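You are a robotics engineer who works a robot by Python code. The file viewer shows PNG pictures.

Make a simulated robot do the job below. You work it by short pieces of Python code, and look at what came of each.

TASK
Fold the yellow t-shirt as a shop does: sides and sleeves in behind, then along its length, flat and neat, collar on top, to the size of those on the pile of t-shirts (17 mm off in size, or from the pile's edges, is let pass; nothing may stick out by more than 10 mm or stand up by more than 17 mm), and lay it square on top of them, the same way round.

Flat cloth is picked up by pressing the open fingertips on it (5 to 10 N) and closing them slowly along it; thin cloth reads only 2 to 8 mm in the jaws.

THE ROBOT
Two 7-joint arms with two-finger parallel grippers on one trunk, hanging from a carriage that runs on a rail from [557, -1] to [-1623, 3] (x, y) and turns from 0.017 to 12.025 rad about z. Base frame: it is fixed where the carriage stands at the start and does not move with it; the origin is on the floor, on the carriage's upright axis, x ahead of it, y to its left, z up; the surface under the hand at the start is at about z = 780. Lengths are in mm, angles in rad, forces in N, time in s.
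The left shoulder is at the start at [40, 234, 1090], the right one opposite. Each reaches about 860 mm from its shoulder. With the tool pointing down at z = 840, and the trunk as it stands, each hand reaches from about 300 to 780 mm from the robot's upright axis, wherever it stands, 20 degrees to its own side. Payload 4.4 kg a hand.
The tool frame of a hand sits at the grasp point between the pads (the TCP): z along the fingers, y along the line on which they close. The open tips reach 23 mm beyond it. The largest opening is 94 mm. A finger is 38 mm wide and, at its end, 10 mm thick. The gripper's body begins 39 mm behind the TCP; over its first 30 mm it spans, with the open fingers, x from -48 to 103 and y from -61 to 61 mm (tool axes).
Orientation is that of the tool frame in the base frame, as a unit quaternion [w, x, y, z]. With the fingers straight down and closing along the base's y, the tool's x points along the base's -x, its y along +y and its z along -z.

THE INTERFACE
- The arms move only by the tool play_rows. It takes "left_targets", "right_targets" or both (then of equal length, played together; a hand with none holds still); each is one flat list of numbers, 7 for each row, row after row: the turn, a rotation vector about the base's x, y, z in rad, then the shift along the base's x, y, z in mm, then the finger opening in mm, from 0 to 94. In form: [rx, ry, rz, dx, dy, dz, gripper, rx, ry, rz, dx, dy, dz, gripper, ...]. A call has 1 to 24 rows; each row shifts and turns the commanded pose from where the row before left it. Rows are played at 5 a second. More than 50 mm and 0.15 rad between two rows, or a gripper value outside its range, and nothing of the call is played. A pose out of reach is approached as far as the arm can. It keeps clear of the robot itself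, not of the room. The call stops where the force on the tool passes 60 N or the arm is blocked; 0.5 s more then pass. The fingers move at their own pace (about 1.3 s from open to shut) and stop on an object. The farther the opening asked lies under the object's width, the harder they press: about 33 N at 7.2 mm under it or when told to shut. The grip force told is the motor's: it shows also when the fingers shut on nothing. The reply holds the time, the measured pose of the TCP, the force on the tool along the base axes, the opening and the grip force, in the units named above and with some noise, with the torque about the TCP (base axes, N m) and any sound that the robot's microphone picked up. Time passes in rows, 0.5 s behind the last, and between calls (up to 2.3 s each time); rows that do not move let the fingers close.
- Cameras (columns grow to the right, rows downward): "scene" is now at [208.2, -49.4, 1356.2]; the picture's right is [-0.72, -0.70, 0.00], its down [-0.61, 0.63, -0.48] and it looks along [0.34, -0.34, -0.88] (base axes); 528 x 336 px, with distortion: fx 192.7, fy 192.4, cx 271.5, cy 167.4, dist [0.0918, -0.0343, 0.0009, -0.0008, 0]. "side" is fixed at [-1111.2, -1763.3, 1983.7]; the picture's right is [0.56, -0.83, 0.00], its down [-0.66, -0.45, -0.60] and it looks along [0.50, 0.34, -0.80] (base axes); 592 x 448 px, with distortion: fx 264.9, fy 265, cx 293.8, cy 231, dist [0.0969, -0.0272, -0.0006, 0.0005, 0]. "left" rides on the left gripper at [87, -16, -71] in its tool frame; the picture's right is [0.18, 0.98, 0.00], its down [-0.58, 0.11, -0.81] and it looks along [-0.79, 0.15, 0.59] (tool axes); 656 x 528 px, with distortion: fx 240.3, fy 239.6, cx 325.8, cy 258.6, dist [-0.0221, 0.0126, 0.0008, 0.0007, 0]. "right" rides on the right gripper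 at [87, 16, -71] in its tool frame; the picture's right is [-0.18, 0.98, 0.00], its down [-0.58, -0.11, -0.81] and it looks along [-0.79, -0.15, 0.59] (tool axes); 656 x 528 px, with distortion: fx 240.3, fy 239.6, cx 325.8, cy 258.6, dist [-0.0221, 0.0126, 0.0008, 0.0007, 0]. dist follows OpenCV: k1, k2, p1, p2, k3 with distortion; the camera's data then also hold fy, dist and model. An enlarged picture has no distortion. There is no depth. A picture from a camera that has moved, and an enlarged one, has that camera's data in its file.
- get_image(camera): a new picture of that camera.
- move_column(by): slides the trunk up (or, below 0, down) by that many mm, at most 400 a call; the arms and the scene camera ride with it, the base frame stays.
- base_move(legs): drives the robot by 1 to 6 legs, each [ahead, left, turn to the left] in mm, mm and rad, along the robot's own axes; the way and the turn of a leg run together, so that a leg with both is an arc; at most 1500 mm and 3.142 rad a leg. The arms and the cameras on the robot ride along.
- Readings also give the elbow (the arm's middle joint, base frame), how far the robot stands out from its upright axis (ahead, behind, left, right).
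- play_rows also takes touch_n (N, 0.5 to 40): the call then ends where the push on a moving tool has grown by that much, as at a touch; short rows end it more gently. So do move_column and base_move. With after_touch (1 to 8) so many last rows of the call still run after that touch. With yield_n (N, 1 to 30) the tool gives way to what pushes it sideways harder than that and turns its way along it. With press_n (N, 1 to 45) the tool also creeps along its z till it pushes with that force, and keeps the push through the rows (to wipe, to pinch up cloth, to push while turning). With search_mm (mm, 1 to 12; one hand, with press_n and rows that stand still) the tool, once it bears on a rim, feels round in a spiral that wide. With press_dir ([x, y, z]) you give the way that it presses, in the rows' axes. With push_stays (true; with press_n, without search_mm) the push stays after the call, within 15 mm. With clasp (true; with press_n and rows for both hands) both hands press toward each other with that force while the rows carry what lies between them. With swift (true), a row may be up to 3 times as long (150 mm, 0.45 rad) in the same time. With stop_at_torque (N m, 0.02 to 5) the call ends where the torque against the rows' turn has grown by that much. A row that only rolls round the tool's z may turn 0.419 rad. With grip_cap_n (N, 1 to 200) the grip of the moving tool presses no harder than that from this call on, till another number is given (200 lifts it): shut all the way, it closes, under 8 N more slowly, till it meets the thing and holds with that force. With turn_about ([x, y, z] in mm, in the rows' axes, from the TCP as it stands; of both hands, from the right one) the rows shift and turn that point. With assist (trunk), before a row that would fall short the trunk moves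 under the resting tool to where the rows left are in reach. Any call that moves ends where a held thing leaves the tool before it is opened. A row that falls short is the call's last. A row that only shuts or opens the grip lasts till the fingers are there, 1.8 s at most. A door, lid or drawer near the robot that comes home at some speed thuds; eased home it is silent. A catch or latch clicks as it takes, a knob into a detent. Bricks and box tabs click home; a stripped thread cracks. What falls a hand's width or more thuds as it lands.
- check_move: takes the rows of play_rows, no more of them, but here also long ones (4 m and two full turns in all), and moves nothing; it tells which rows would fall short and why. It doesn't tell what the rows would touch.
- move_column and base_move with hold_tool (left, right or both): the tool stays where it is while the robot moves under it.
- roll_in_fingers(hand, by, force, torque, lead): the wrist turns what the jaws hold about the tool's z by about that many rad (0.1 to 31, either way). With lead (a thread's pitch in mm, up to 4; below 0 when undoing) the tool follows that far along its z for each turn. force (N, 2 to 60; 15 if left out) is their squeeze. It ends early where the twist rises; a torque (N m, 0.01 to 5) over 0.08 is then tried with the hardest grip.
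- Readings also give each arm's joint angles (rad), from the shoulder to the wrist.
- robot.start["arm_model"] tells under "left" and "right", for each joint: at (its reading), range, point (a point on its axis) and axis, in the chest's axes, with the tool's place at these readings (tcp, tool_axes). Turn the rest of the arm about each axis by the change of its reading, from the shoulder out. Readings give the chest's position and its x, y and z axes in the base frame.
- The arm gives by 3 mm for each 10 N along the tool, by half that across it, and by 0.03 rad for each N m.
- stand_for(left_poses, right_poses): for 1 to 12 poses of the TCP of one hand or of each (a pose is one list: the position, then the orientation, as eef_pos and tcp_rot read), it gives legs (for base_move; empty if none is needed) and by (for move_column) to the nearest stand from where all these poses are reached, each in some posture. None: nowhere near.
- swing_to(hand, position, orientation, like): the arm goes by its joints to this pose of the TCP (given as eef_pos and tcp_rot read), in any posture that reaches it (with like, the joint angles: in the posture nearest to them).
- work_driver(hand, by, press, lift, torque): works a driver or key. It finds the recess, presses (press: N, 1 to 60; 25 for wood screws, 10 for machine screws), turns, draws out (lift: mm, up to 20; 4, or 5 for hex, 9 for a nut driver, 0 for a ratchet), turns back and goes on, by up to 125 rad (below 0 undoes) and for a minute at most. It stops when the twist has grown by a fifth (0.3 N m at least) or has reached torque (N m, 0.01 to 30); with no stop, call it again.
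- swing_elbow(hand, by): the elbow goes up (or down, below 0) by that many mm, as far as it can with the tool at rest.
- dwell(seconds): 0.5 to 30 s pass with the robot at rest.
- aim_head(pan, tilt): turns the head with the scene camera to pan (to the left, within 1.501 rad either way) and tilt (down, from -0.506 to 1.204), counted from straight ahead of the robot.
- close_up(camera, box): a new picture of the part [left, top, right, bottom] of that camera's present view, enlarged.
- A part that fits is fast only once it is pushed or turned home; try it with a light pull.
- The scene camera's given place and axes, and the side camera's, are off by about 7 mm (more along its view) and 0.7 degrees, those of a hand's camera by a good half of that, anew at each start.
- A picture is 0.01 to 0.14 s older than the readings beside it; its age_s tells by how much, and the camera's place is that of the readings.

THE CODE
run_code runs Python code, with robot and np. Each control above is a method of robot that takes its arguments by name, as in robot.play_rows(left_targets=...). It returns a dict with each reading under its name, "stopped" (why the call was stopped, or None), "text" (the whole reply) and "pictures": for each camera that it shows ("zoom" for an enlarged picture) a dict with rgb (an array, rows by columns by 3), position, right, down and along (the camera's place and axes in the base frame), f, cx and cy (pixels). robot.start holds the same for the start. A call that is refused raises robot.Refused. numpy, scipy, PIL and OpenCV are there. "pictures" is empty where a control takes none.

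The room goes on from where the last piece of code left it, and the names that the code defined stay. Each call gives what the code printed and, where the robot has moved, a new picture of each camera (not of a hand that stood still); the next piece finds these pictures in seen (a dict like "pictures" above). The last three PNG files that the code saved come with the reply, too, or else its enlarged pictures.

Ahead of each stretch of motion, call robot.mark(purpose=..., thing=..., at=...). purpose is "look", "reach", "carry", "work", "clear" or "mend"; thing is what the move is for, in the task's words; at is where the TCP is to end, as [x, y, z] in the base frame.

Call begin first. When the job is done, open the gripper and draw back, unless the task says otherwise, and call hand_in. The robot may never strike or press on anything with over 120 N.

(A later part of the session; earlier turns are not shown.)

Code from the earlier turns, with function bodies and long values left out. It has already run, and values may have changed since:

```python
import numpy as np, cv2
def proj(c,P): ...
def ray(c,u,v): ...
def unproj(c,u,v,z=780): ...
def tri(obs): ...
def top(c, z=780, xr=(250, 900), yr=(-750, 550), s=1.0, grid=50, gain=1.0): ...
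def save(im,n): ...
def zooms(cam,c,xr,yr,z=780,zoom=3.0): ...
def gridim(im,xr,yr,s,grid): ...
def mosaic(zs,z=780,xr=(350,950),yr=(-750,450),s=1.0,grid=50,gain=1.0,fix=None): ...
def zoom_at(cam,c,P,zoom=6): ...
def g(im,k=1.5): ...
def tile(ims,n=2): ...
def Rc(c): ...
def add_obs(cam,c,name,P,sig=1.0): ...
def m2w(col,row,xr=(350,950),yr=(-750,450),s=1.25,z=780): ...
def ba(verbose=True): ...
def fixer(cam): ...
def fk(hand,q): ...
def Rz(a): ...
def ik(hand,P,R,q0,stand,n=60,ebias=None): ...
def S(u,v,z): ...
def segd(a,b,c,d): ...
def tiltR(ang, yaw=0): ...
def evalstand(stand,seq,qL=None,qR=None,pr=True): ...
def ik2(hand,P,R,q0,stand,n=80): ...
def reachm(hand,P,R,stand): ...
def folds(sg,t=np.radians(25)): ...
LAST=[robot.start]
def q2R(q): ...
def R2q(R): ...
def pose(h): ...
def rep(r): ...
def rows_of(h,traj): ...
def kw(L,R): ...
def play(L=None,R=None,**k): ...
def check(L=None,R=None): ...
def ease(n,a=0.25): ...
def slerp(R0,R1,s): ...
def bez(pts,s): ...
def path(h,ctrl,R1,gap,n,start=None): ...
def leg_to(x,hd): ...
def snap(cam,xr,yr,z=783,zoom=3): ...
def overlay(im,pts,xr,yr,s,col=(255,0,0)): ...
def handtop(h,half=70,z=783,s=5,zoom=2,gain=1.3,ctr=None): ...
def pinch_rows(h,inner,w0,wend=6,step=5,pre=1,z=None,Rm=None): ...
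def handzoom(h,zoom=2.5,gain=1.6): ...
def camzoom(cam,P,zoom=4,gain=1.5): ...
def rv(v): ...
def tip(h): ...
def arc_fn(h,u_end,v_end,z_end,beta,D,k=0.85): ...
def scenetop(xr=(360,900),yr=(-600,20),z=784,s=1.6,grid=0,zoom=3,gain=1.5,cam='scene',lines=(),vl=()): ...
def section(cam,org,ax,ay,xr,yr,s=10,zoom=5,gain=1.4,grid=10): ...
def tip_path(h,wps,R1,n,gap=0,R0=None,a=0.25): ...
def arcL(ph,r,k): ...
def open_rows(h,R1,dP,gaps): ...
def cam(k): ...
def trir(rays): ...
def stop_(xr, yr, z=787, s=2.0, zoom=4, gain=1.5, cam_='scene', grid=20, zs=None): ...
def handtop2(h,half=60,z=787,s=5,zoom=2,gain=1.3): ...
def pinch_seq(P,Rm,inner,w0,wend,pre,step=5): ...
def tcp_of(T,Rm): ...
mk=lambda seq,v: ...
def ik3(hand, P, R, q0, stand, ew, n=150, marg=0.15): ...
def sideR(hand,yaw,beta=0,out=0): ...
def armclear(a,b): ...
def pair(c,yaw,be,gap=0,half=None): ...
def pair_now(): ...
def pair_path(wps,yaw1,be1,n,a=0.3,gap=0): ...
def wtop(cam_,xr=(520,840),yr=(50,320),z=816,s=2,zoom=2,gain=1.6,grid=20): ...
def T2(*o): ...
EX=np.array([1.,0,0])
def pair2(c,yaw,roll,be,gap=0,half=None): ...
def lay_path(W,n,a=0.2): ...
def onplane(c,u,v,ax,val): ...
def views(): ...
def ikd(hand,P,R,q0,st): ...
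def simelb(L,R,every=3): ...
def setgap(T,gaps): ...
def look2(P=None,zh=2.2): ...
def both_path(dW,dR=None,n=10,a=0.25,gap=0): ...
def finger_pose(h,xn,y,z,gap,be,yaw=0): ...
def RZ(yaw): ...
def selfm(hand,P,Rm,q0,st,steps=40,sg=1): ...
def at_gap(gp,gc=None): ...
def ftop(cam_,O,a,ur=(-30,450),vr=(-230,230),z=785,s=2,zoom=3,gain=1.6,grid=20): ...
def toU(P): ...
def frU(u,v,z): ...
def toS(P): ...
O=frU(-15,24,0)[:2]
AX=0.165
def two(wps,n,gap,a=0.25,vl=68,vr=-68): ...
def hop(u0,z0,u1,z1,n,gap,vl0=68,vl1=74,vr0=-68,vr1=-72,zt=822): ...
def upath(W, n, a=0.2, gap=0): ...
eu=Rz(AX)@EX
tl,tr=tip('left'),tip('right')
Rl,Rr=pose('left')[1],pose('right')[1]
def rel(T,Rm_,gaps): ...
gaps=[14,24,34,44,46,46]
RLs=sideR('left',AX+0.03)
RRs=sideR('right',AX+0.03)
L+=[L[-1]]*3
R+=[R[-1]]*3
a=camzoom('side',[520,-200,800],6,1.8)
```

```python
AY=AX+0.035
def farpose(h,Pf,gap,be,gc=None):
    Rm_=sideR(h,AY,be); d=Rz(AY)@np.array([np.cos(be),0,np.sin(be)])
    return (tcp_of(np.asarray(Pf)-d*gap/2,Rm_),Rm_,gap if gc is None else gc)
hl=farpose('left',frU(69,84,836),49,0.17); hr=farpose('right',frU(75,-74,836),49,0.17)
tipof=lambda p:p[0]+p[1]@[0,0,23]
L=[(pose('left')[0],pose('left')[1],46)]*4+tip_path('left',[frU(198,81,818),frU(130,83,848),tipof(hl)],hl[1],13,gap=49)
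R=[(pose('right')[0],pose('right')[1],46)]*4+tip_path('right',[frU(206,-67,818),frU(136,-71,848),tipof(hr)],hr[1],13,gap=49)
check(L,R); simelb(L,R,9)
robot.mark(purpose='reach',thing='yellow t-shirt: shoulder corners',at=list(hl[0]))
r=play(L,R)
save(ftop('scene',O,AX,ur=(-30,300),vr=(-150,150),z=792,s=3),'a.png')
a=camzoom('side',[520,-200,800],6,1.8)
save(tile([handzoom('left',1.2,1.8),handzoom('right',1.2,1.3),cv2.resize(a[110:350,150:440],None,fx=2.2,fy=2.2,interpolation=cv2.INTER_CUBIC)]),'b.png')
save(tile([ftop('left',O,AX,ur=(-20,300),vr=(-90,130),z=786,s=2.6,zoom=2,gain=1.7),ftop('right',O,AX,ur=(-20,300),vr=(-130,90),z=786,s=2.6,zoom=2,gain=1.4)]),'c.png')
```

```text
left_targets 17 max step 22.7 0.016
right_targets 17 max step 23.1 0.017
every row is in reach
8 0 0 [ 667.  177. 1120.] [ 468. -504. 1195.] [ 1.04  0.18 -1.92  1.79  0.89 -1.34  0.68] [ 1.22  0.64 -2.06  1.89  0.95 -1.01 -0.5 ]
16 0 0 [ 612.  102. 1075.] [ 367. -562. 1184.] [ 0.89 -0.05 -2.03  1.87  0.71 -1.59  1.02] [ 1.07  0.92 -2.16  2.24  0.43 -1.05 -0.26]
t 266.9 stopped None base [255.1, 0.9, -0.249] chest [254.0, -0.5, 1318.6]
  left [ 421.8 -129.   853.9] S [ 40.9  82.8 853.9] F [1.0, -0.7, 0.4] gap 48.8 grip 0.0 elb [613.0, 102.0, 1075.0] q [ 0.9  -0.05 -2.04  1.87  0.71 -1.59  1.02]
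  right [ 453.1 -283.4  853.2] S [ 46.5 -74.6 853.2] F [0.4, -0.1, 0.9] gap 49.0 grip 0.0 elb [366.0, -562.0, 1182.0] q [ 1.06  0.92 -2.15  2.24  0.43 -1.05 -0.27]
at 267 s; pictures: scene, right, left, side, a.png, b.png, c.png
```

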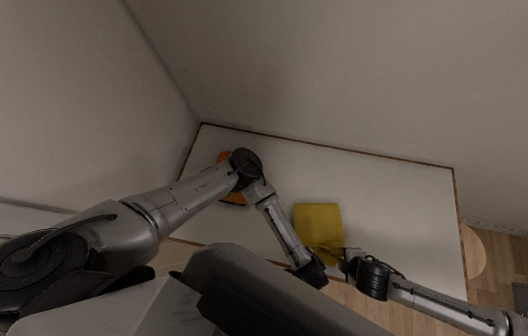

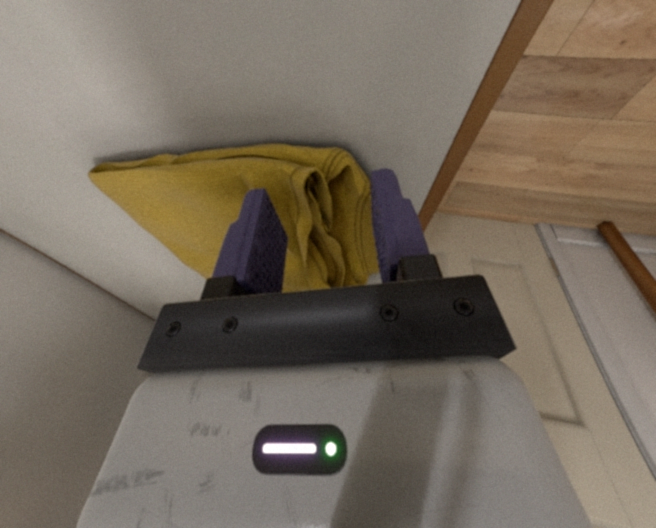

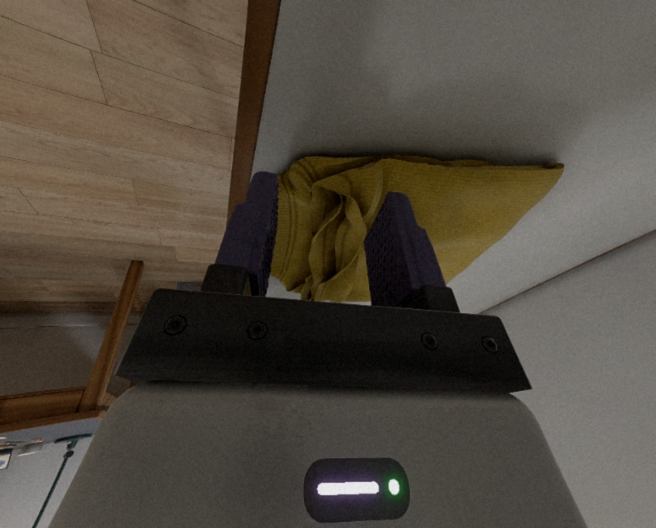

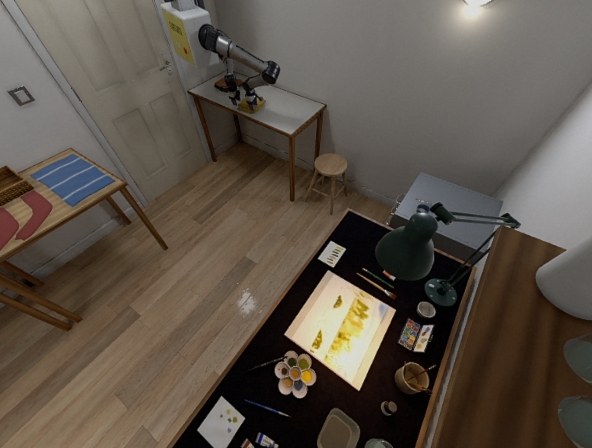

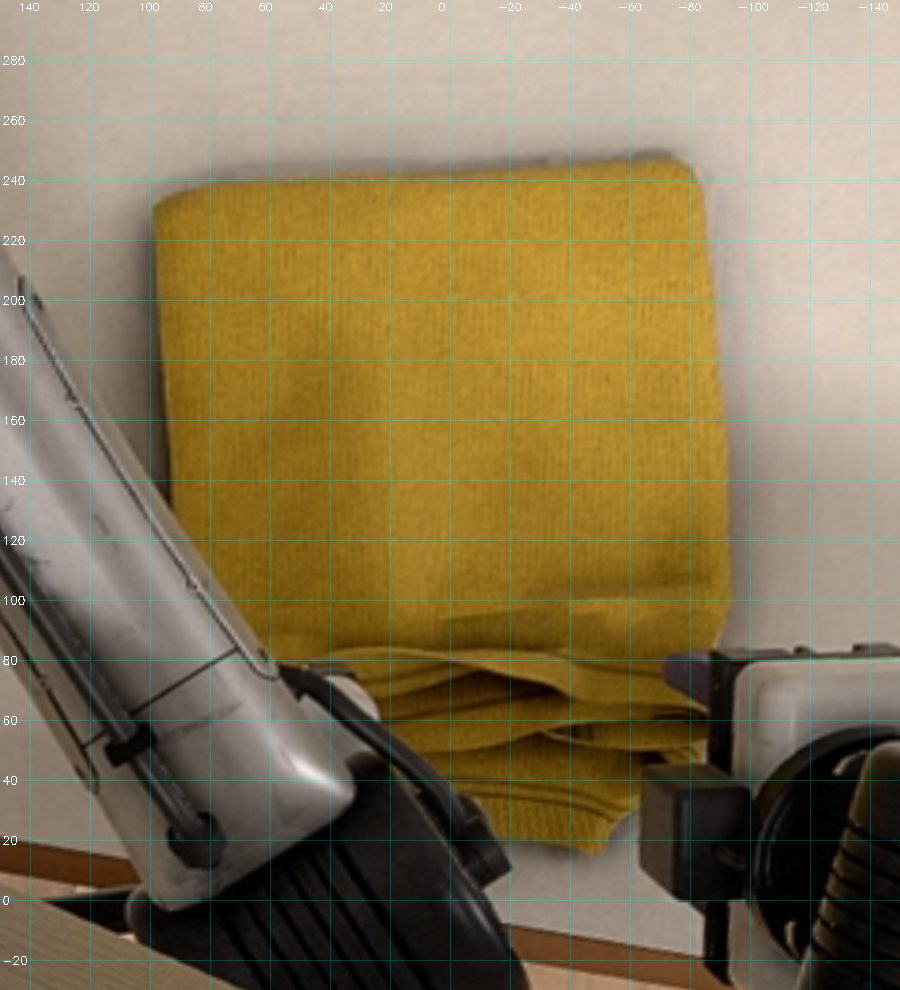

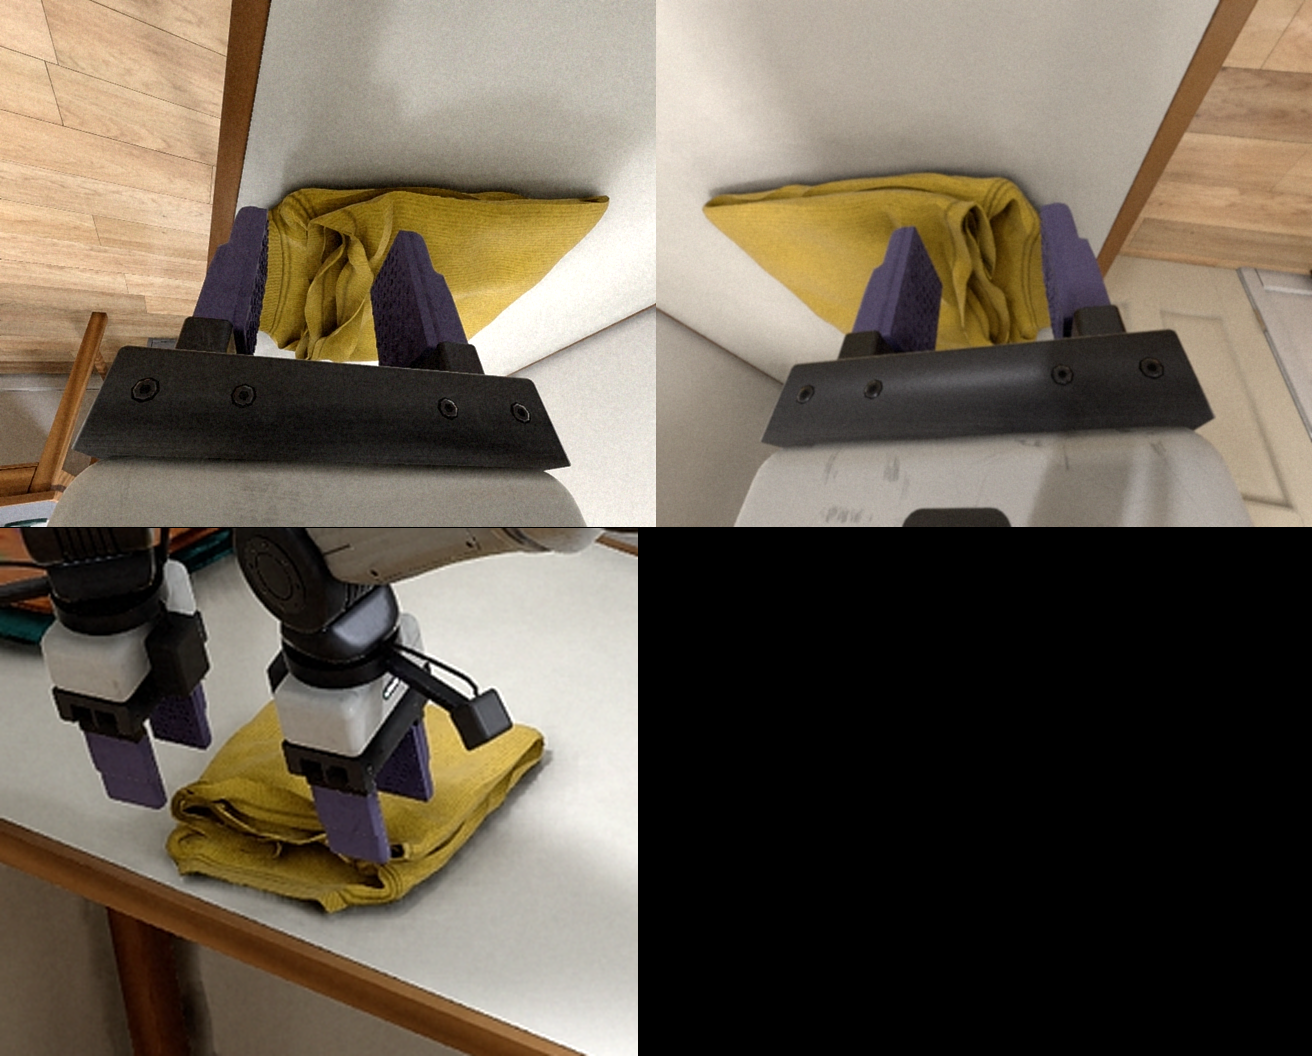

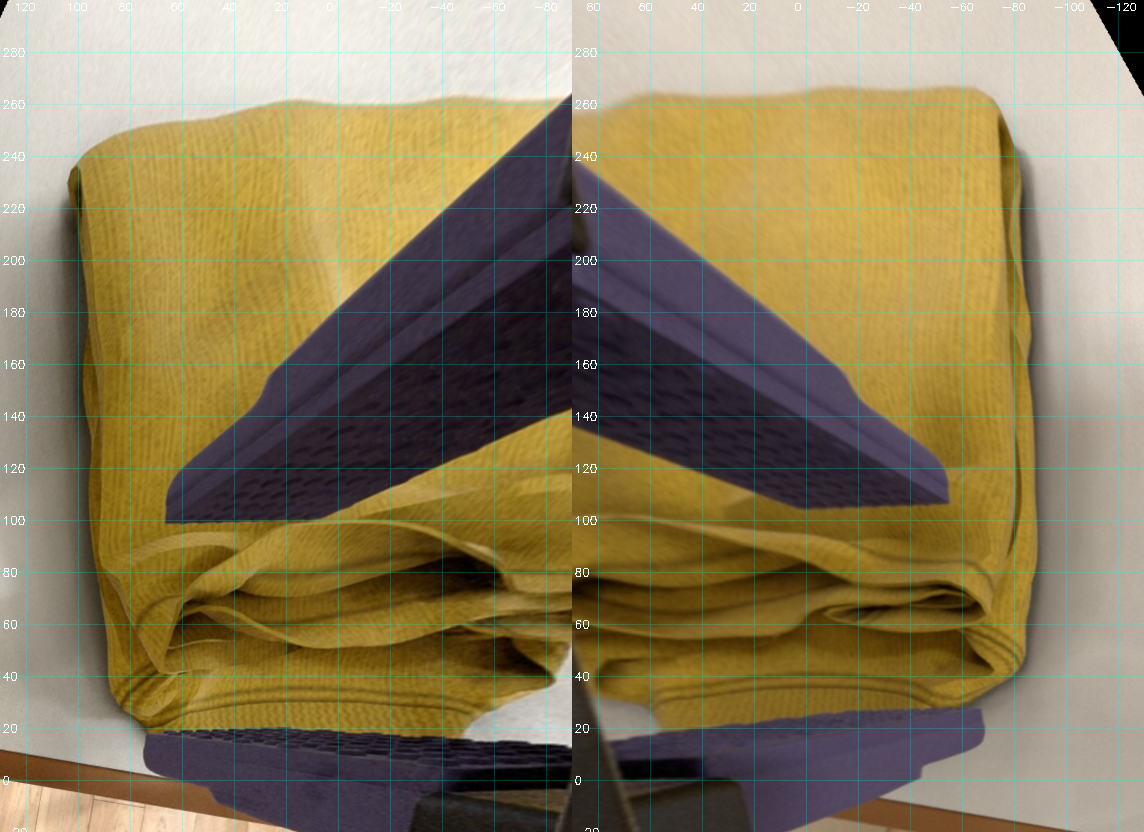

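```python
PfL=frU(73,81,790.8); PfR=frU(80,-73,791.0)
pl=farpose('left',PfL,52,0.17); pr=farpose('right',PfR,52,0.17)
L=tip_path('left',[tipof(pl)+[2,0,22],tipof(pl)],pl[1],8,gap=52); R=tip_path('right',[tipof(pr)+[2,0,22],tipof(pr)],pr[1],8,gap=52)
L+=[L[-1]]*2;R+=[R[-1]]*2
robot.mark(purpose='reach',thing='yellow t-shirt: shoulder corners',at=list(pl[0]))
r=play(L,R)
print(tip('left'),tip('right'))
a=camzoom('side',[480,-200,800],6,1.8)
save(tile([handzoom('left',2.2,1.8),handzoom('right',2.2,1.3),cv2.resize(a[110:350,150:440],None,fx=2.2,fy=2.2,interpolation=cv2.INTER_CUBIC)]),'b.png')
```

```text
t 269.0 stopped None base [255.1, 0.9, -0.249] chest [254.0, -0.5, 1319.8]
  left [ 425.1 -130.6  809.2] S [ 43.9  80.7 809.2] F [0.7, 0.7, 1.7] gap 51.8 grip 0.1 elb [600.0, 104.0, 1063.0] q [ 0.85 -0.06 -2.09  1.74  0.66 -1.49  0.98]
  right [ 457.8 -282.3  809.3] S [ 51.3 -74.3 809.3] F [0.0, 0.9, 3.0] gap 52.0 grip 0.1 elb [372.0, -548.0, 1158.0] q [ 0.98  0.86 -2.15  2.1   0.38 -0.98 -0.26]
[ 428.97442044 -129.92551954  786.53871269] [ 461.62656596 -281.45857282  786.63616552]
at 269 s; pictures: scene, right, left, side, b.png
```

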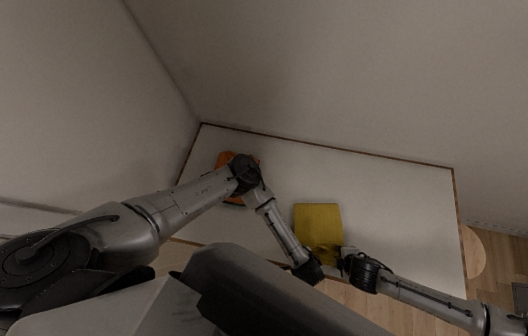

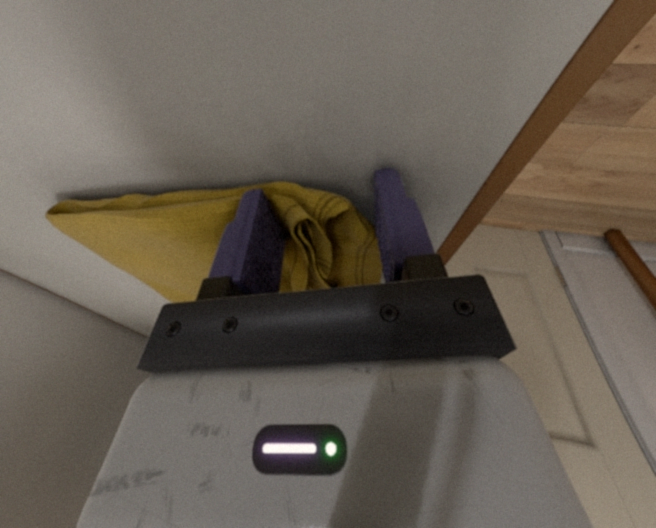

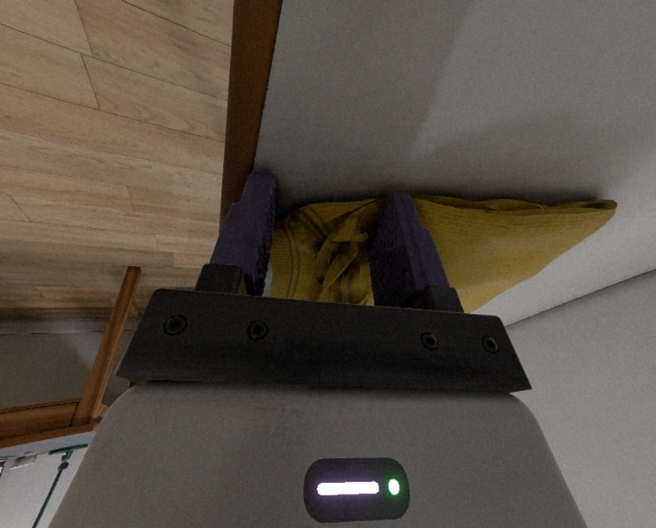

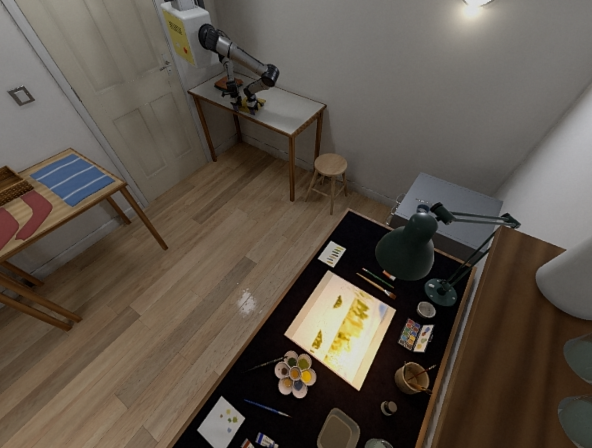

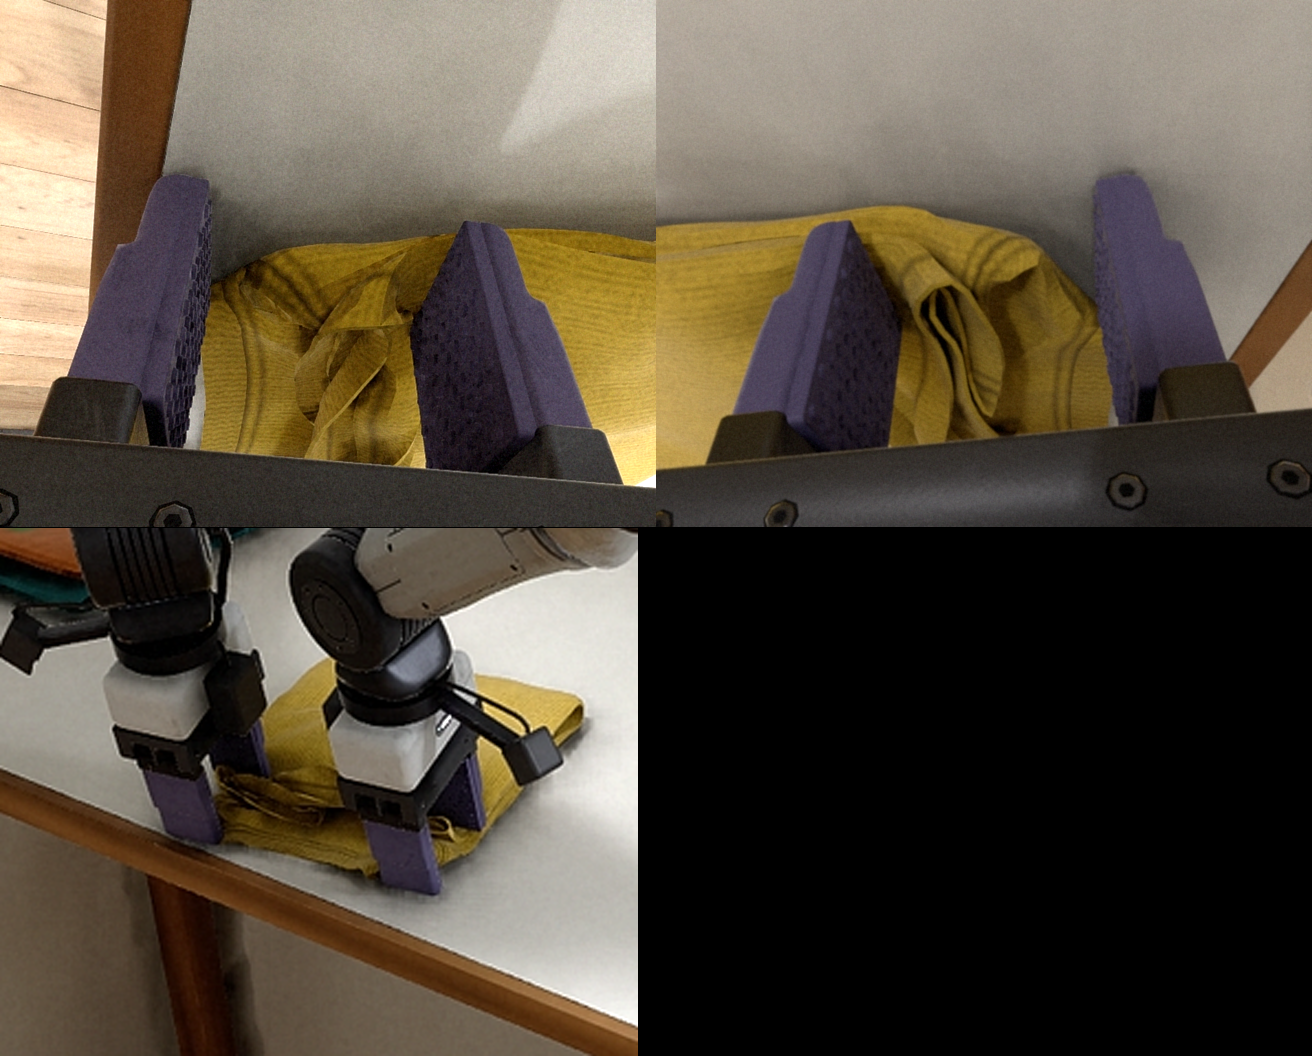

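```python
def shut(h,Pf):
    gs=[52,52,52,48,44,40,36,32,28,24,20,16,12,0,0,0,0,0]
    return [farpose(h,Pf,max(gp,10),0.17+0.11*np.clip((52-max(gp,10))/34,0,1),gp) for gp in gs]
L=shut('left',PfL); R=shut('right',PfR)
robot.mark(purpose='work',thing='yellow t-shirt: pinch both shoulder corners, all layers',at=list(L[-1][0]))
r=play(L,R,press_n=7)
print(toU(tip('left')),toU(tip('right')),tip('left')[2],tip('right')[2])
a=camzoom('side',[480,-200,800],6,1.8)
save(tile([handzoom('left',2.2,1.8),handzoom('right',2.2,1.3),cv2.resize(a[110:350,150:440],None,fx=2.2,fy=2.2,interpolation=cv2.INTER_CUBIC),camzoom('scene',[500,-200,800],4,1.6)]),'b.png')
```

```text
t 273.4 stopped None base [255.1, 0.9, -0.249] chest [254.2, -0.8, 1319.8]
  left [ 443.6 -130.3  811.2] S [ 62.2  78.  811.2] F [0.6, -1.4, 7.7] gap 7.7 grip 32.2 elb [602.0, 98.0, 1067.0] q [ 0.87 -0.07 -2.1   1.73  0.62 -1.56  1.  ]
  right [ 475.8 -278.8  810.2] S [ 69.6 -73.8 810.2] F [1.0, 0.7, 7.6] gap 8.5 grip 20.2 elb [365.0, -548.0, 1152.0] q [ 0.94  0.87 -2.1   2.09  0.25 -0.96 -0.21]
[68.50879329 78.22139478] [ 76.04011536 -73.55621078] 789.0752945319856 788.1213068835469
at 273 s; pictures: scene, right, left, side, b.png
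```

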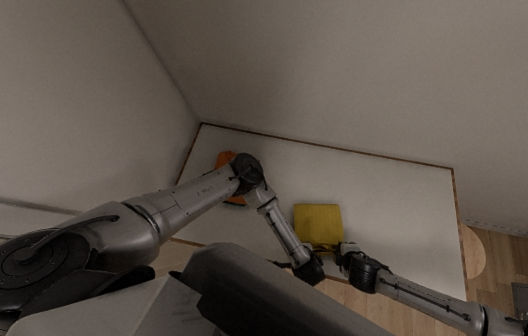

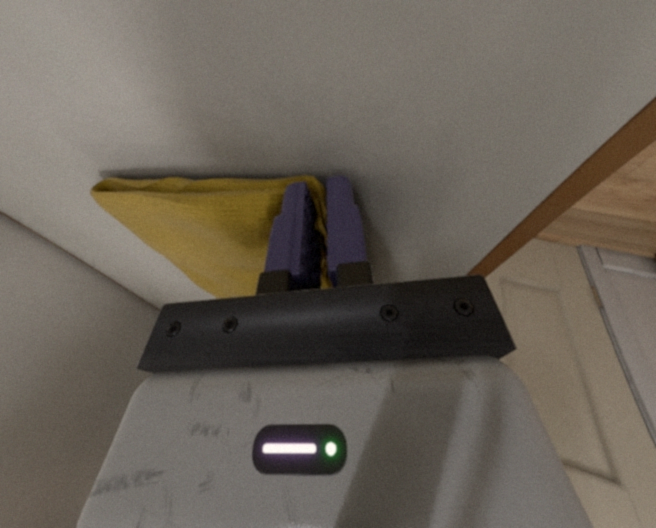

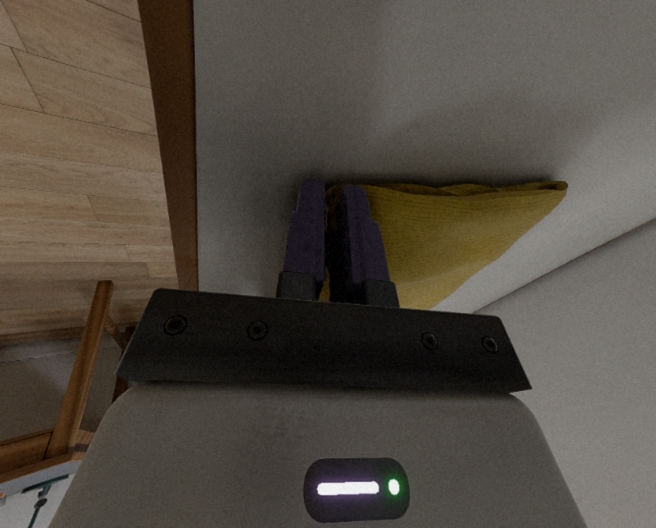

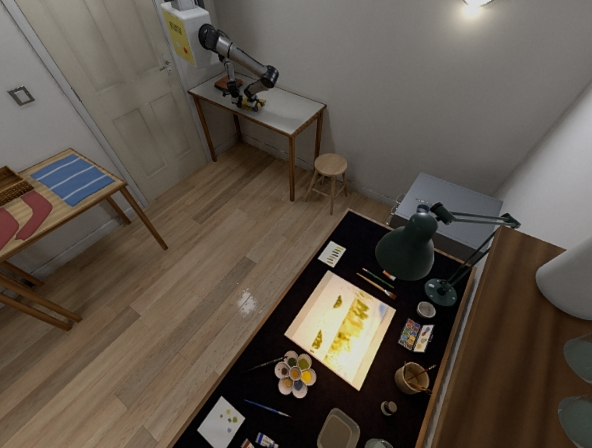

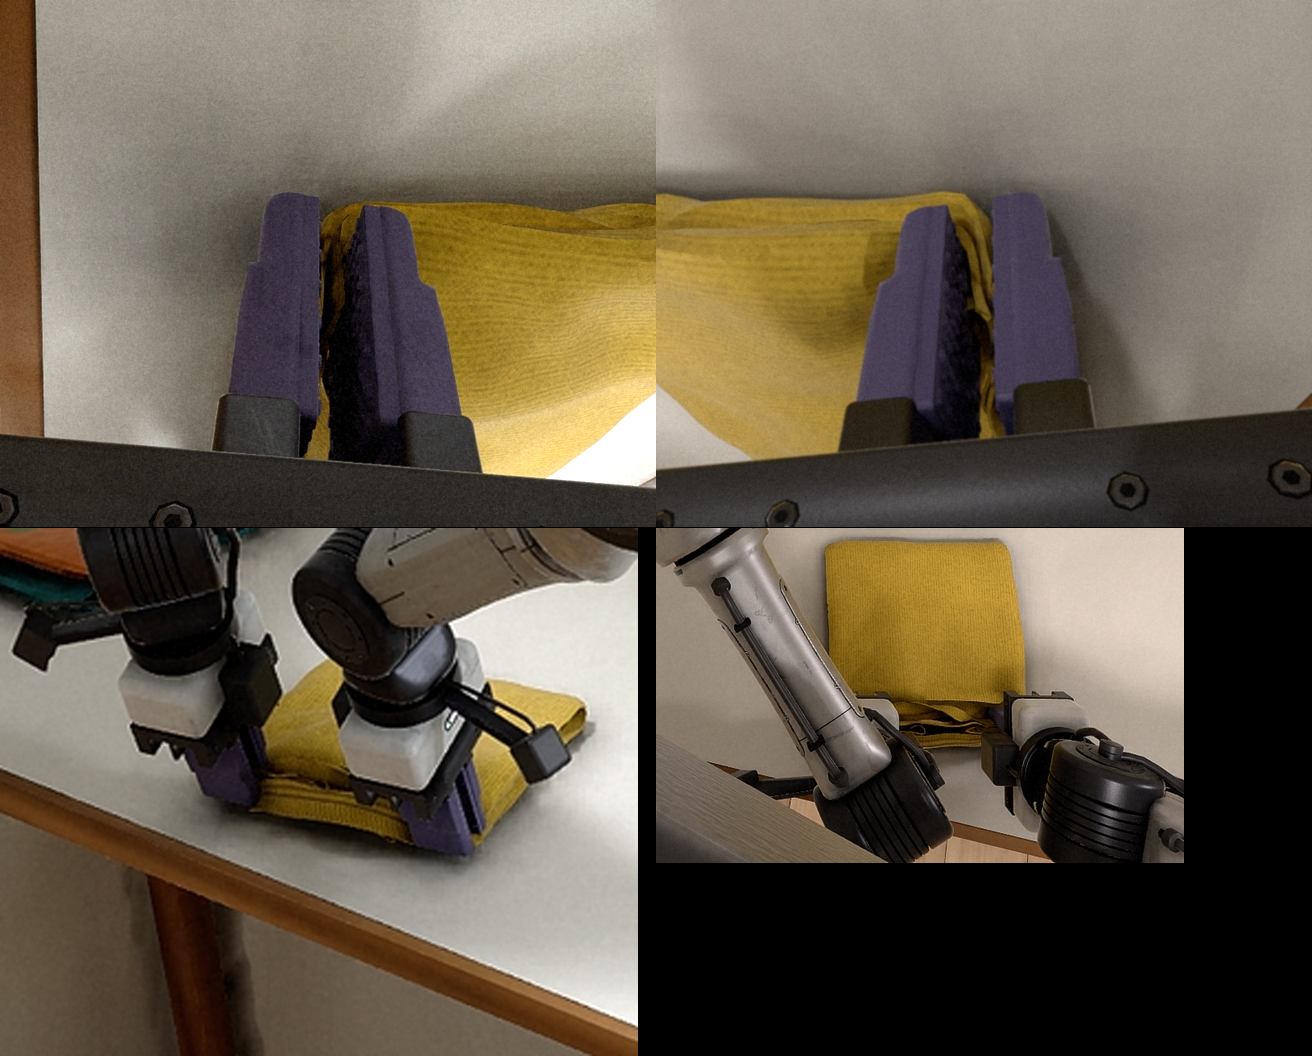

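```python
P=(tip('left')+tip('right'))/2
a=camzoom('side',P+[0,0,10],6,1.9); b=camzoom('scene',P+[0,0,10],6,1.9)
save(tile([cv2.resize(a[170:280,225:365],None,fx=4.6,fy=4.6,interpolation=cv2.INTER_CUBIC),cv2.resize(b[90:250,160:370],None,fx=3.1,fy=3.1,interpolation=cv2.INTER_CUBIC),handzoom('left',5,2.4),handzoom('right',5,1.7)]),'b.png')
```

```text
at 273 s; pictures: b.png
```

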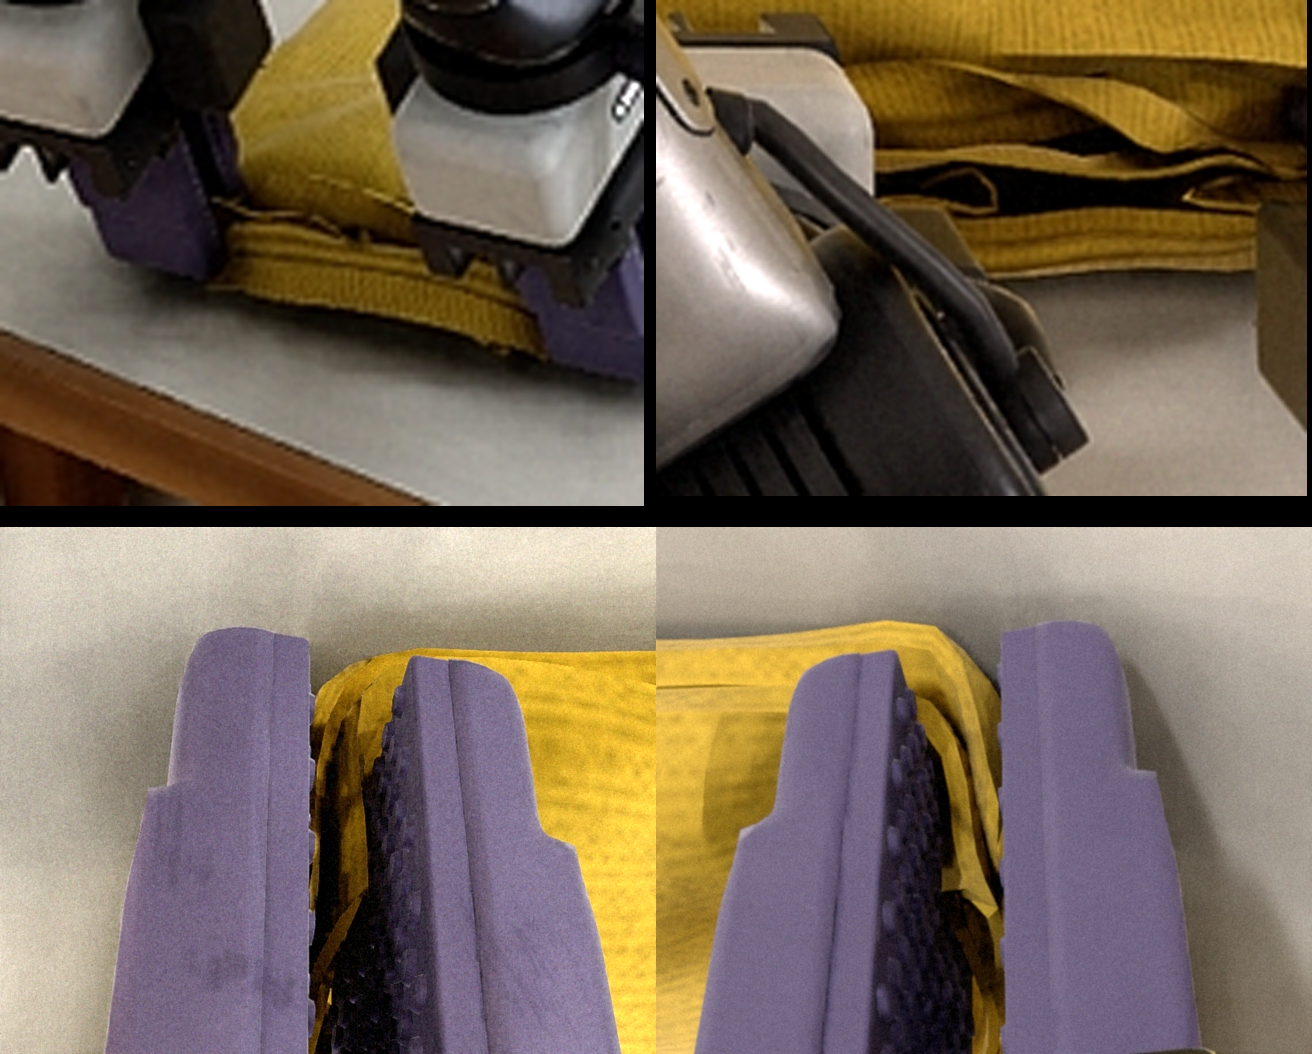

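```python
c0,yaw0,be0,HALF=pair_now(); print(c0,yaw0,be0,HALF)
r_=LAST[-1]; qL=np.array(r_['left_joint angles']);qR=np.array(r_['right_joint angles'])
def circle(hand,P,Rm_,q0,st,step=0.12,n=40):
    out=[]
    q,e,pts=ik(hand,P,Rm_,q0,st,n=150)
    if e>2: return out
    out.append((q,pts[3]))
    for sg in(1,-1):
        qq=q.copy();prev=None
        for i in range(n):
            p,r,pp,axs=fk(hand,qq);J=np.concatenate([np.cross(axs,p-pp).T/300,axs.T]);nn=np.linalg.svd(J)[2][-1]
            nn=nn*np.sign(nn[2])*sg if prev is None else nn*np.sign(nn@prev)
            prev=nn;q2,e,pts=ik(hand,P,Rm_,qq+step*nn,st)
            if e>1 or np.abs(q2-qq).max()<0.01: break
            qq=q2;out.append((qq.copy(),pts[3]))
    return out
qdown=np.array([0.3,0.1,-0.3,1.5,0,-1.6,0.0])
for st in[(130,0.2,1320),(200,0.2,1320),(200,0.1,1380),(250,0.1,1400),(130,0.0,1320),(180,0.0,1360),(250,0.0,1360)]:
    s=str(st)+': '
    for c in[(545,183,970),(650,183,940),(722,183,832)]:
        best=None
        for be in np.arange(-0.5,0.9,0.1):
            pl=pair(c,0,be)[0]
            o=[(q,el) for q,el in circle('left',pl[0],pl[1],qdown,st,0.2,14) if el[1]<335 and el[2]>900]
            if o: best=(round(be,1),o[0][1].round().tolist()); break
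        s+=str(best)+'  '
    print(s)
```

```text
[ 465.9324955  -203.26006144  788.59830071] 0.21458010695488516 0.280367520537186 75.98367004913722
(130, 0.2, 1320): (np.float64(0.3), [224.0, 323.0, 968.0])  (np.float64(-0.5), [486.0, 331.0, 1297.0])  (np.float64(-0.1), [427.0, 285.0, 1104.0])  
(200, 0.2, 1320): (np.float64(0.4), [211.0, 304.0, 951.0])  (np.float64(0.2), [325.0, 311.0, 976.0])  (np.float64(-0.5), [508.0, 268.0, 1118.0])  
(200, 0.1, 1380): (np.float64(0.2), [217.0, 308.0, 1011.0])  (np.float64(-0.0), [341.0, 311.0, 1033.0])  (np.float64(-0.4), [495.0, 284.0, 1132.0])  
(250, 0.1, 1400): (np.float64(0.1), [227.0, 312.0, 1034.0])  (np.float64(-0.1), [359.0, 332.0, 1048.0])  (np.float64(-0.5), [512.0, 298.0, 1122.0])  
(130, 0.0, 1320): (np.float64(0.3), [229.0, 314.0, 957.0])  (np.float64(0.1), [337.0, 313.0, 993.0])  (np.float64(-0.4), [493.0, 262.0, 1130.0])  
(180, 0.0, 1360): (np.float64(0.2), [228.0, 318.0, 994.0])  (np.float64(-0.0), [348.0, 328.0, 1019.0])  (np.float64(-0.5), [513.0, 276.0, 1128.0])  
(250, 0.0, 1360): (np.float64(0.2), [223.0, 296.0, 995.0])  (np.float64(0.1), [335.0, 306.0, 994.0])  (np.float64(-0.5), [500.0, 332.0, 1064.0])
at 273 s; pictures: none, as the robot has not moved
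```

```python
def follow(hand,rows,q,st):
    out=[]
    for p in rows:
        q,e,pts=ik(hand,p[0],p[1],q,st); out.append((q.copy(),e,pts[3]))
    return out
def lowest(hand,p,q,st):
    o=selfm(hand,p[0],p[1],q,st,40,1); o=[x for x in o if x[1]<1]
    zs=[x[2][2] for x in o]; return o[int(np.argmin(zs))]
def sim(x0,hd,zc,cl,bl,bh,bmid,bend,verbose=False):
    dz=zc-1320; st0=(254,-0.249,zc)
    L,R=lay_path([[*(c0+[0,0,dz]),yaw0,0,be0],[*((c0+[0,0,dz]+cl)/2+[-12,0,12]),yaw0,0,(be0+bl)/2],[*cl,yaw0-0.1,0,bl]],10)
    a=follow('left',L,qL,st0); b=follow('right',R,qR,st0); e0=max(x[1] for x in a+b)
    q,e,el=lowest('left',L[-1],a[-1][0],st0)
    M=Rz(hd+0.249); c1=M@(np.array(cl)-[254,0,0])+[x0,0,0]; y1=yaw0-0.1+hd+0.249; st1=(x0,hd,zc)
    L,R=lay_path([[*c1,y1,0,bl],[(c1[0]+530)/2-10,(c1[1]+183)/2,980,y1/2,0,(bl+bh)/2],[535,183,975,0,0,bh]],12)
    L2,R2=lay_path([[535,183,975,0,0,bh],[600,183,963,0,0,(bh+bmid)/2],[650,183,940,0,0,bmid],[692,183,898,0,0,(bmid+bend)/2],[716,183,855,0,0,bend*0.85+bmid*0.15],[725,183,832,0,0,bend]],16)
    a=follow('left',L+L2,q,st1); b=follow('right',R+R2,b[-1][0],st1)
    E=np.array([x[2] for x in a]); lev=np.linalg.norm(E-np.clip(E,[130,375,1015],[305,440,1045]),axis=1).min()
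    print((x0,hd,zc),np.round(cl),'c1',c1.round(),'err',round(e0),round(max(x[1] for x in a)),round(max(x[1] for x in b)),'maxY',E[:,1].max().round(),'lever',lev.round(),'minZ',E[:,2].min().round(),'J6',min(x[0][5] for x in a).round(2),min(x[0][5] for x in b).round(2),'J4',a[-1][0][3].round(2),b[-1][0][3].round(2))
    if verbose:
        print('swing',el.round(),q.round(2))
        for i in range(0,len(a),3): print(i,a[i][2].round(),a[i][0].round(2),b[i][2].round(),b[i][0].round(2))
for x0,hd,zc in[(254,0.2,1400),(254,0.35,1400),(300,0.25,1400),(300,0.25,1450),(300,0.4,1450),(254,0.5,1400),(340,0.3,1450)]:
    for cl in[(560,-130,975),(560,-40,975)]:
        sim(x0,hd,zc,np.array(cl,float),0.35,0.3,0.05,-0.35)
```

```text
(254, 0.2, 1400) [ 560. -130.  975.] c1 [586.  16. 975.] err 0 0 0 maxY 438.0 lever 8.0 minZ 1024.0 J6 -1.92 -1.77 J4 0.79 0.67
(254, 0.2, 1400) [560. -40. 975.] c1 [547.  97. 975.] err 0 0 0 maxY 404.0 lever 11.0 minZ 1032.0 J6 -1.84 -1.79 J4 0.79 0.67
(254, 0.35, 1400) [ 560. -130.  975.] c1 [580.  65. 975.] err 0 0 0 maxY 408.0 lever 7.0 minZ 1024.0 J6 -1.92 -1.8 J4 0.38 0.93
(254, 0.35, 1400) [560. -40. 975.] c1 [529. 139. 975.] err 0 0 0 maxY 375.0 lever 6.0 minZ 1031.0 J6 -1.84 -1.82 J4 0.38 0.93
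(300, 0.25, 1400) [ 560. -130.  975.] c1 [631.  32. 975.] err 0 0 0 maxY 445.0 lever 11.0 minZ 1024.0 J6 -1.92 -1.87 J4 1.01 1.01
(300, 0.25, 1400) [560. -40. 975.] c1 [588. 111. 975.] err 0 0 0 maxY 409.0 lever 10.0 minZ 1032.0 J6 -1.85 -1.88 J4 1.01 1.01
(300, 0.25, 1450) [ 560. -130.  975.] c1 [631.  32. 975.] err 0 0 0 maxY 444.0 lever 56.0 minZ 1074.0 J6 -1.75 -1.77 J4 0.75 0.74
(300, 0.25, 1450) [560. -40. 975.] c1 [588. 111. 975.] err 0 0 0 maxY 426.0 lever 64.0 minZ 1085.0 J6 -1.69 -1.78 J4 0.75 0.74
(300, 0.4, 1450) [ 560. -130.  975.] c1 [622.  81. 975.] err 0 0 0 maxY 410.0 lever 58.0 minZ 1074.0 J6 -1.75 -1.8 J4 0.28 0.97
(300, 0.4, 1450) [560. -40. 975.] c1 [568. 153. 975.] err 0 0 0 maxY 394.0 lever 58.0 minZ 1085.0 J6 -1.69 -1.81 J4 0.28 0.97
(254, 0.5, 1400) [ 560. -130.  975.] c1 [567. 113. 975.] err 0 26 0 maxY 379.0 lever 11.0 minZ 1024.0 J6 -1.92 -1.83 J4 0.12 1.13
(254, 0.5, 1400) [560. -40. 975.] c1 [505. 179. 975.] err 0 26 0 maxY 348.0 lever 27.0 minZ 1031.0 J6 -1.83 -1.86 J4 0.12 1.13
(340, 0.3, 1450) [ 560. -130.  975.] c1 [669.  49. 975.] err 0 0 0 maxY 446.0 lever 60.0 minZ 1074.0 J6 -1.75 -1.85 J4 0.93 1.0
(340, 0.3, 1450) [560. -40. 975.] c1 [622. 126. 975.] err 0 0 0 maxY 427.0 lever 67.0 minZ 1085.0 J6 -1.71 -1.85 J4 0.93 1.0
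at 273 s; pictures: none, as the robot has not moved
```

```python
for r in LAST:
    if 76<r['time']<121:
        Rm_=q2R(r['left_tcp_rot'])
        print(r['time'],r['robot x, y, heading'],r['chest position'][2],np.round(r['left_eef_pos']),'be',round(np.arctan2(Rm_[0,2],-Rm_[2,2]),2),r['left_elbow'],np.round(r['left_joint angles'],2),r['right_elbow'])
```

```text
78.5 [222.3, -1.1, -0.744] 1091.3 [ 604. -380.  808.] be 0.01 [708.0, -71.0, 1006.0] [ 1.34  0.2  -1.59  1.43  1.35 -1.48  0.3 ] [270.0, -530.0, 1061.0]
82.0 [222.3, -1.1, -0.744] 1320.1 [ 604. -378. 1032.] be 0.0 [708.0, -71.0, 1233.0] [ 1.34  0.2  -1.59  1.43  1.35 -1.48  0.3 ] [270.9, -530.0, 1289.0]
86.2 [222.3, -1.1, -0.744] 1320.6 [ 767. -319. 1072.] be 0.27 [775.0, 56.0, 1278.0] [ 1.45  0.58 -1.69  1.64  1.08 -1.12 -0.58] [321.0, -499.0, 1312.0]
88.7 [222.3, -1.1, -0.744] 1321.0 [ 768. -318. 1071.] be 0.27 [597.0, -21.0, 1038.0] [ 0.64  0.03 -0.27  1.64  0.17 -1.8  -1.44] [321.0, -499.0, 1312.0]
92.4 [132.1, 1.3, 0.193] 1321.0 [ 710.  248. 1071.] be 0.45 [369.0, 288.0, 1039.0] [ 0.64  0.03 -0.28  1.64  0.17 -1.8  -1.44] [591.0, -218.0, 1312.1]
94.1 [132.0, 1.3, 0.193] 1320.6 [ 710.  248. 1071.] be 0.45 [369.0, 278.0, 1037.0] [ 0.63  0.   -0.24  1.64  0.14 -1.8  -1.48] [591.0, -218.0, 1311.0]
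96.6 [132.0, 1.3, 0.193] 1321.9 [ 804.  260. 1015.] be 0.45 [416.0, 272.0, 1085.0] [ 0.8  -0.04 -0.22  1.11  0.16 -1.45 -1.52] [582.0, -162.0, 1270.0]
101.1 [132.0, 1.3, 0.193] 1321.1 [594. 259. 869.] be 0.6 [180.0, 282.0, 952.0] [ 0.08  0.11 -0.24  1.77  0.11 -1.22 -1.52] [556.0, -167.0, 1174.0]
104.1 [132.0, 1.3, 0.193] 1320.0 [ 685.  244. 1066.] be 0.45 [350.0, 267.0, 1020.0] [ 0.56 -0.02 -0.22  1.74  0.11 -1.84 -1.44] [591.0, -220.0, 1318.0]
106.1 [-43.8, -0.8, -0.264] 1320.0 [ 565.  -20. 1065.] be 0.41 [273.0, 146.0, 1020.0] [ 0.56 -0.02 -0.22  1.74  0.11 -1.84 -1.44] [278.0, -398.0, 1318.0]
108.3 [-44.2, -0.8, -0.264] 1320.7 [ 565.  -20. 1065.] be 0.41 [403.0, 324.0, 1217.0] [ 1.23  0.62 -1.41  1.74  0.93 -1.29 -0.56] [277.0, -398.0, 1318.0]
111.8 [-44.2, -0.8, -0.264] 1319.2 [309. -50. 984.] be 0.3 [378.0, 262.0, 1128.0] [ 1.    0.43 -1.6   2.2   0.7  -1.74  0.41] [208.0, -495.0, 1279.0]
116.7 [-44.2, -0.8, -0.264] 1320.0 [590. -52. 831.] be 0.5 [372.0, 204.0, 1115.0] [ 0.98  0.27 -1.6   1.08  0.58 -1.04 -0.1 ] [266.0, -313.0, 1153.0]
119.9 [-44.2, -0.8, -0.264] 1319.8 [446. -56. 863.] be 0.0 [372.0, 249.0, 1117.0] [ 0.97  0.39 -1.54  1.49  1.01 -1.34 -0.15] [251.0, -411.0, 1207.0]
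at 273 s; pictures: none, as the robot has not moved
```

```python
def sim2(x0,hd,zc,y1,bl,bh,bmid,bend,verbose=False,x1=535):
    dz=zc-1320; st0=(254,-0.249,zc); D=hd+0.249
    c1=np.array([x1,y1,978.]); cl=Rz(-D)@(c1-[x0,0,0])+[254,0,0]
    L,R=lay_path([[*(c0+[0,0,dz]),yaw0,0,be0],[*((c0+[0,0,dz]+cl)/2+[-8,-12,28]),(yaw0-D)/2+0.15,0,(be0+bl)/2],[*cl,-D,0,bl]],12)
    a0=follow('left',L,qL,st0); b0=follow('right',R,qR,st0); e0=max(x[1] for x in a0+b0)
    q,e,el=lowest('left',L[-1],a0[-1][0],st0); st1=(x0,hd,zc)
    L,R=lay_path([[*c1,0,0,bl],[538,183,975,0,0,bh]],6)
    L2,R2=lay_path([[538,183,975,0,0,bh],[600,183,963,0,0,(bh+bmid)/2],[650,183,940,0,0,bmid],[692,183,898,0,0,(bmid+bend)/2],[716,183,855,0,0,bend*0.85+bmid*0.15],[725,183,832,0,0,bend]],16)
    a=follow('left',L+L2,q,st1); b=follow('right',R+R2,b0[-1][0],st1)
    E=np.array([x[2] for x in a]); lev=np.linalg.norm(E-np.clip(E,[130,375,1015],[305,440,1045]),axis=1).min()
    print((x0,hd,zc,y1),cl.round(),'preElb',a0[-1][2].round(),'err',round(e0),round(max(x[1] for x in a)),round(max(x[1] for x in b)),'maxY',E[:,1].max().round(),'lever',lev.round(),'J6',min(x[0][5] for x in a).round(2),min(x[0][5] for x in b0+b).round(2),'J4',a[-1][0][3].round(2),b[-1][0][3].round(2),max(x[0][3] for x in a0+b0).round(2))
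    if verbose:
        print('swing',el.round(),q.round(2))
        for i in range(0,len(a),3): print(i,a[i][2].round(),a[i][0].round(2),b[i][2].round(),b[i][0].round(2))
    return cl,D
for x0,hd,zc in[(254,0.2,1400),(254,0.3,1400),(290,0.3,1420),(300,0.4,1430),(220,0.25,1380)]:
    for y1 in[183,140,100]:
        sim2(x0,hd,zc,y1,0.3,0.3,0.05,-0.35)
```

```text
(254, 0.2, 1400, 183) [587.  43. 978.] preElb [ 693.  364. 1353.] err 0 0 0 maxY 248.0 lever 132.0 J6 -1.91 -1.79 J4 0.79 0.67 2.34
(254, 0.2, 1400, 140) [568.   4. 978.] preElb [ 705.  322. 1334.] err 0 0 0 maxY 263.0 lever 112.0 J6 -1.91 -1.79 J4 0.79 0.67 2.33
(254, 0.2, 1400, 100) [551. -32. 978.] preElb [ 711.  282. 1317.] err 0 0 0 maxY 295.0 lever 80.0 J6 -1.9 -1.79 J4 0.79 0.67 2.31
(254, 0.3, 1400, 183) [589.   9. 978.] preElb [ 705.  332. 1352.] err 0 0 0 maxY 247.0 lever 137.0 J6 -1.89 -1.81 J4 0.57 0.86 2.29
(254, 0.3, 1400, 140) [567. -27. 978.] preElb [ 713.  292. 1334.] err 0 0 0 maxY 262.0 lever 113.0 J6 -1.88 -1.81 J4 0.57 0.86 2.29
(254, 0.3, 1400, 100) [546. -61. 978.] preElb [ 715.  254. 1318.] err 0 0 0 maxY 298.0 lever 77.0 J6 -1.87 -1.81 J4 0.57 0.86 2.32
(290, 0.3, 1420, 183) [558.  28. 978.] preElb [ 704.  328. 1357.] err 0 0 0 maxY 242.0 lever 147.0 J6 -1.86 -1.85 J4 0.77 0.94 2.31
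(290, 0.3, 1420, 140) [536.  -8. 978.] preElb [ 711.  286. 1338.] err 0 0 0 maxY 269.0 lever 106.0 J6 -1.86 -1.85 J4 0.77 0.94 2.3
(290, 0.3, 1420, 100) [515. -43. 978.] preElb [ 712.  246. 1320.] err 0 0 0 maxY 306.0 lever 71.0 J6 -1.85 -1.84 J4 0.77 0.94 2.32
(300, 0.4, 1430, 183) [552.   4. 978.] preElb [ 711.  296. 1361.] err 0 0 0 maxY 244.0 lever 145.0 J6 -1.82 -1.86 J4 0.57 1.06 2.26
(300, 0.4, 1430, 140) [526. -30. 978.] preElb [ 714.  256. 1342.] err 0 0 0 maxY 257.0 lever 118.0 J6 -1.82 -1.87 J4 0.57 1.06 2.29
(300, 0.4, 1430, 100) [502. -62. 978.] preElb [ 711.  218. 1325.] err 0 0 0 maxY 297.0 lever 81.0 J6 -1.81 -1.86 J4 0.57 1.06 2.33
(220, 0.25, 1380, 183) [618.  10. 978.] preElb [ 700.  352. 1345.] err 0 0 0 maxY 248.0 lever 139.0 J6 -1.92 -1.76 J4 0.44 0.64 2.28
(220, 0.25, 1380, 140) [598. -28. 978.] preElb [ 710.  312. 1328.] err 0 0 0 maxY 258.0 lever 117.0 J6 -1.92 -1.76 J4 0.44 0.64 2.27
(220, 0.25, 1380, 100) [578. -63. 978.] preElb [ 716.  274. 1313.] err 0 0 0 maxY 292.0 lever 83.0 J6 -1.91 -1.75 J4 0.44 0.64 2.31
at 273 s; pictures: none, as the robot has not moved
```

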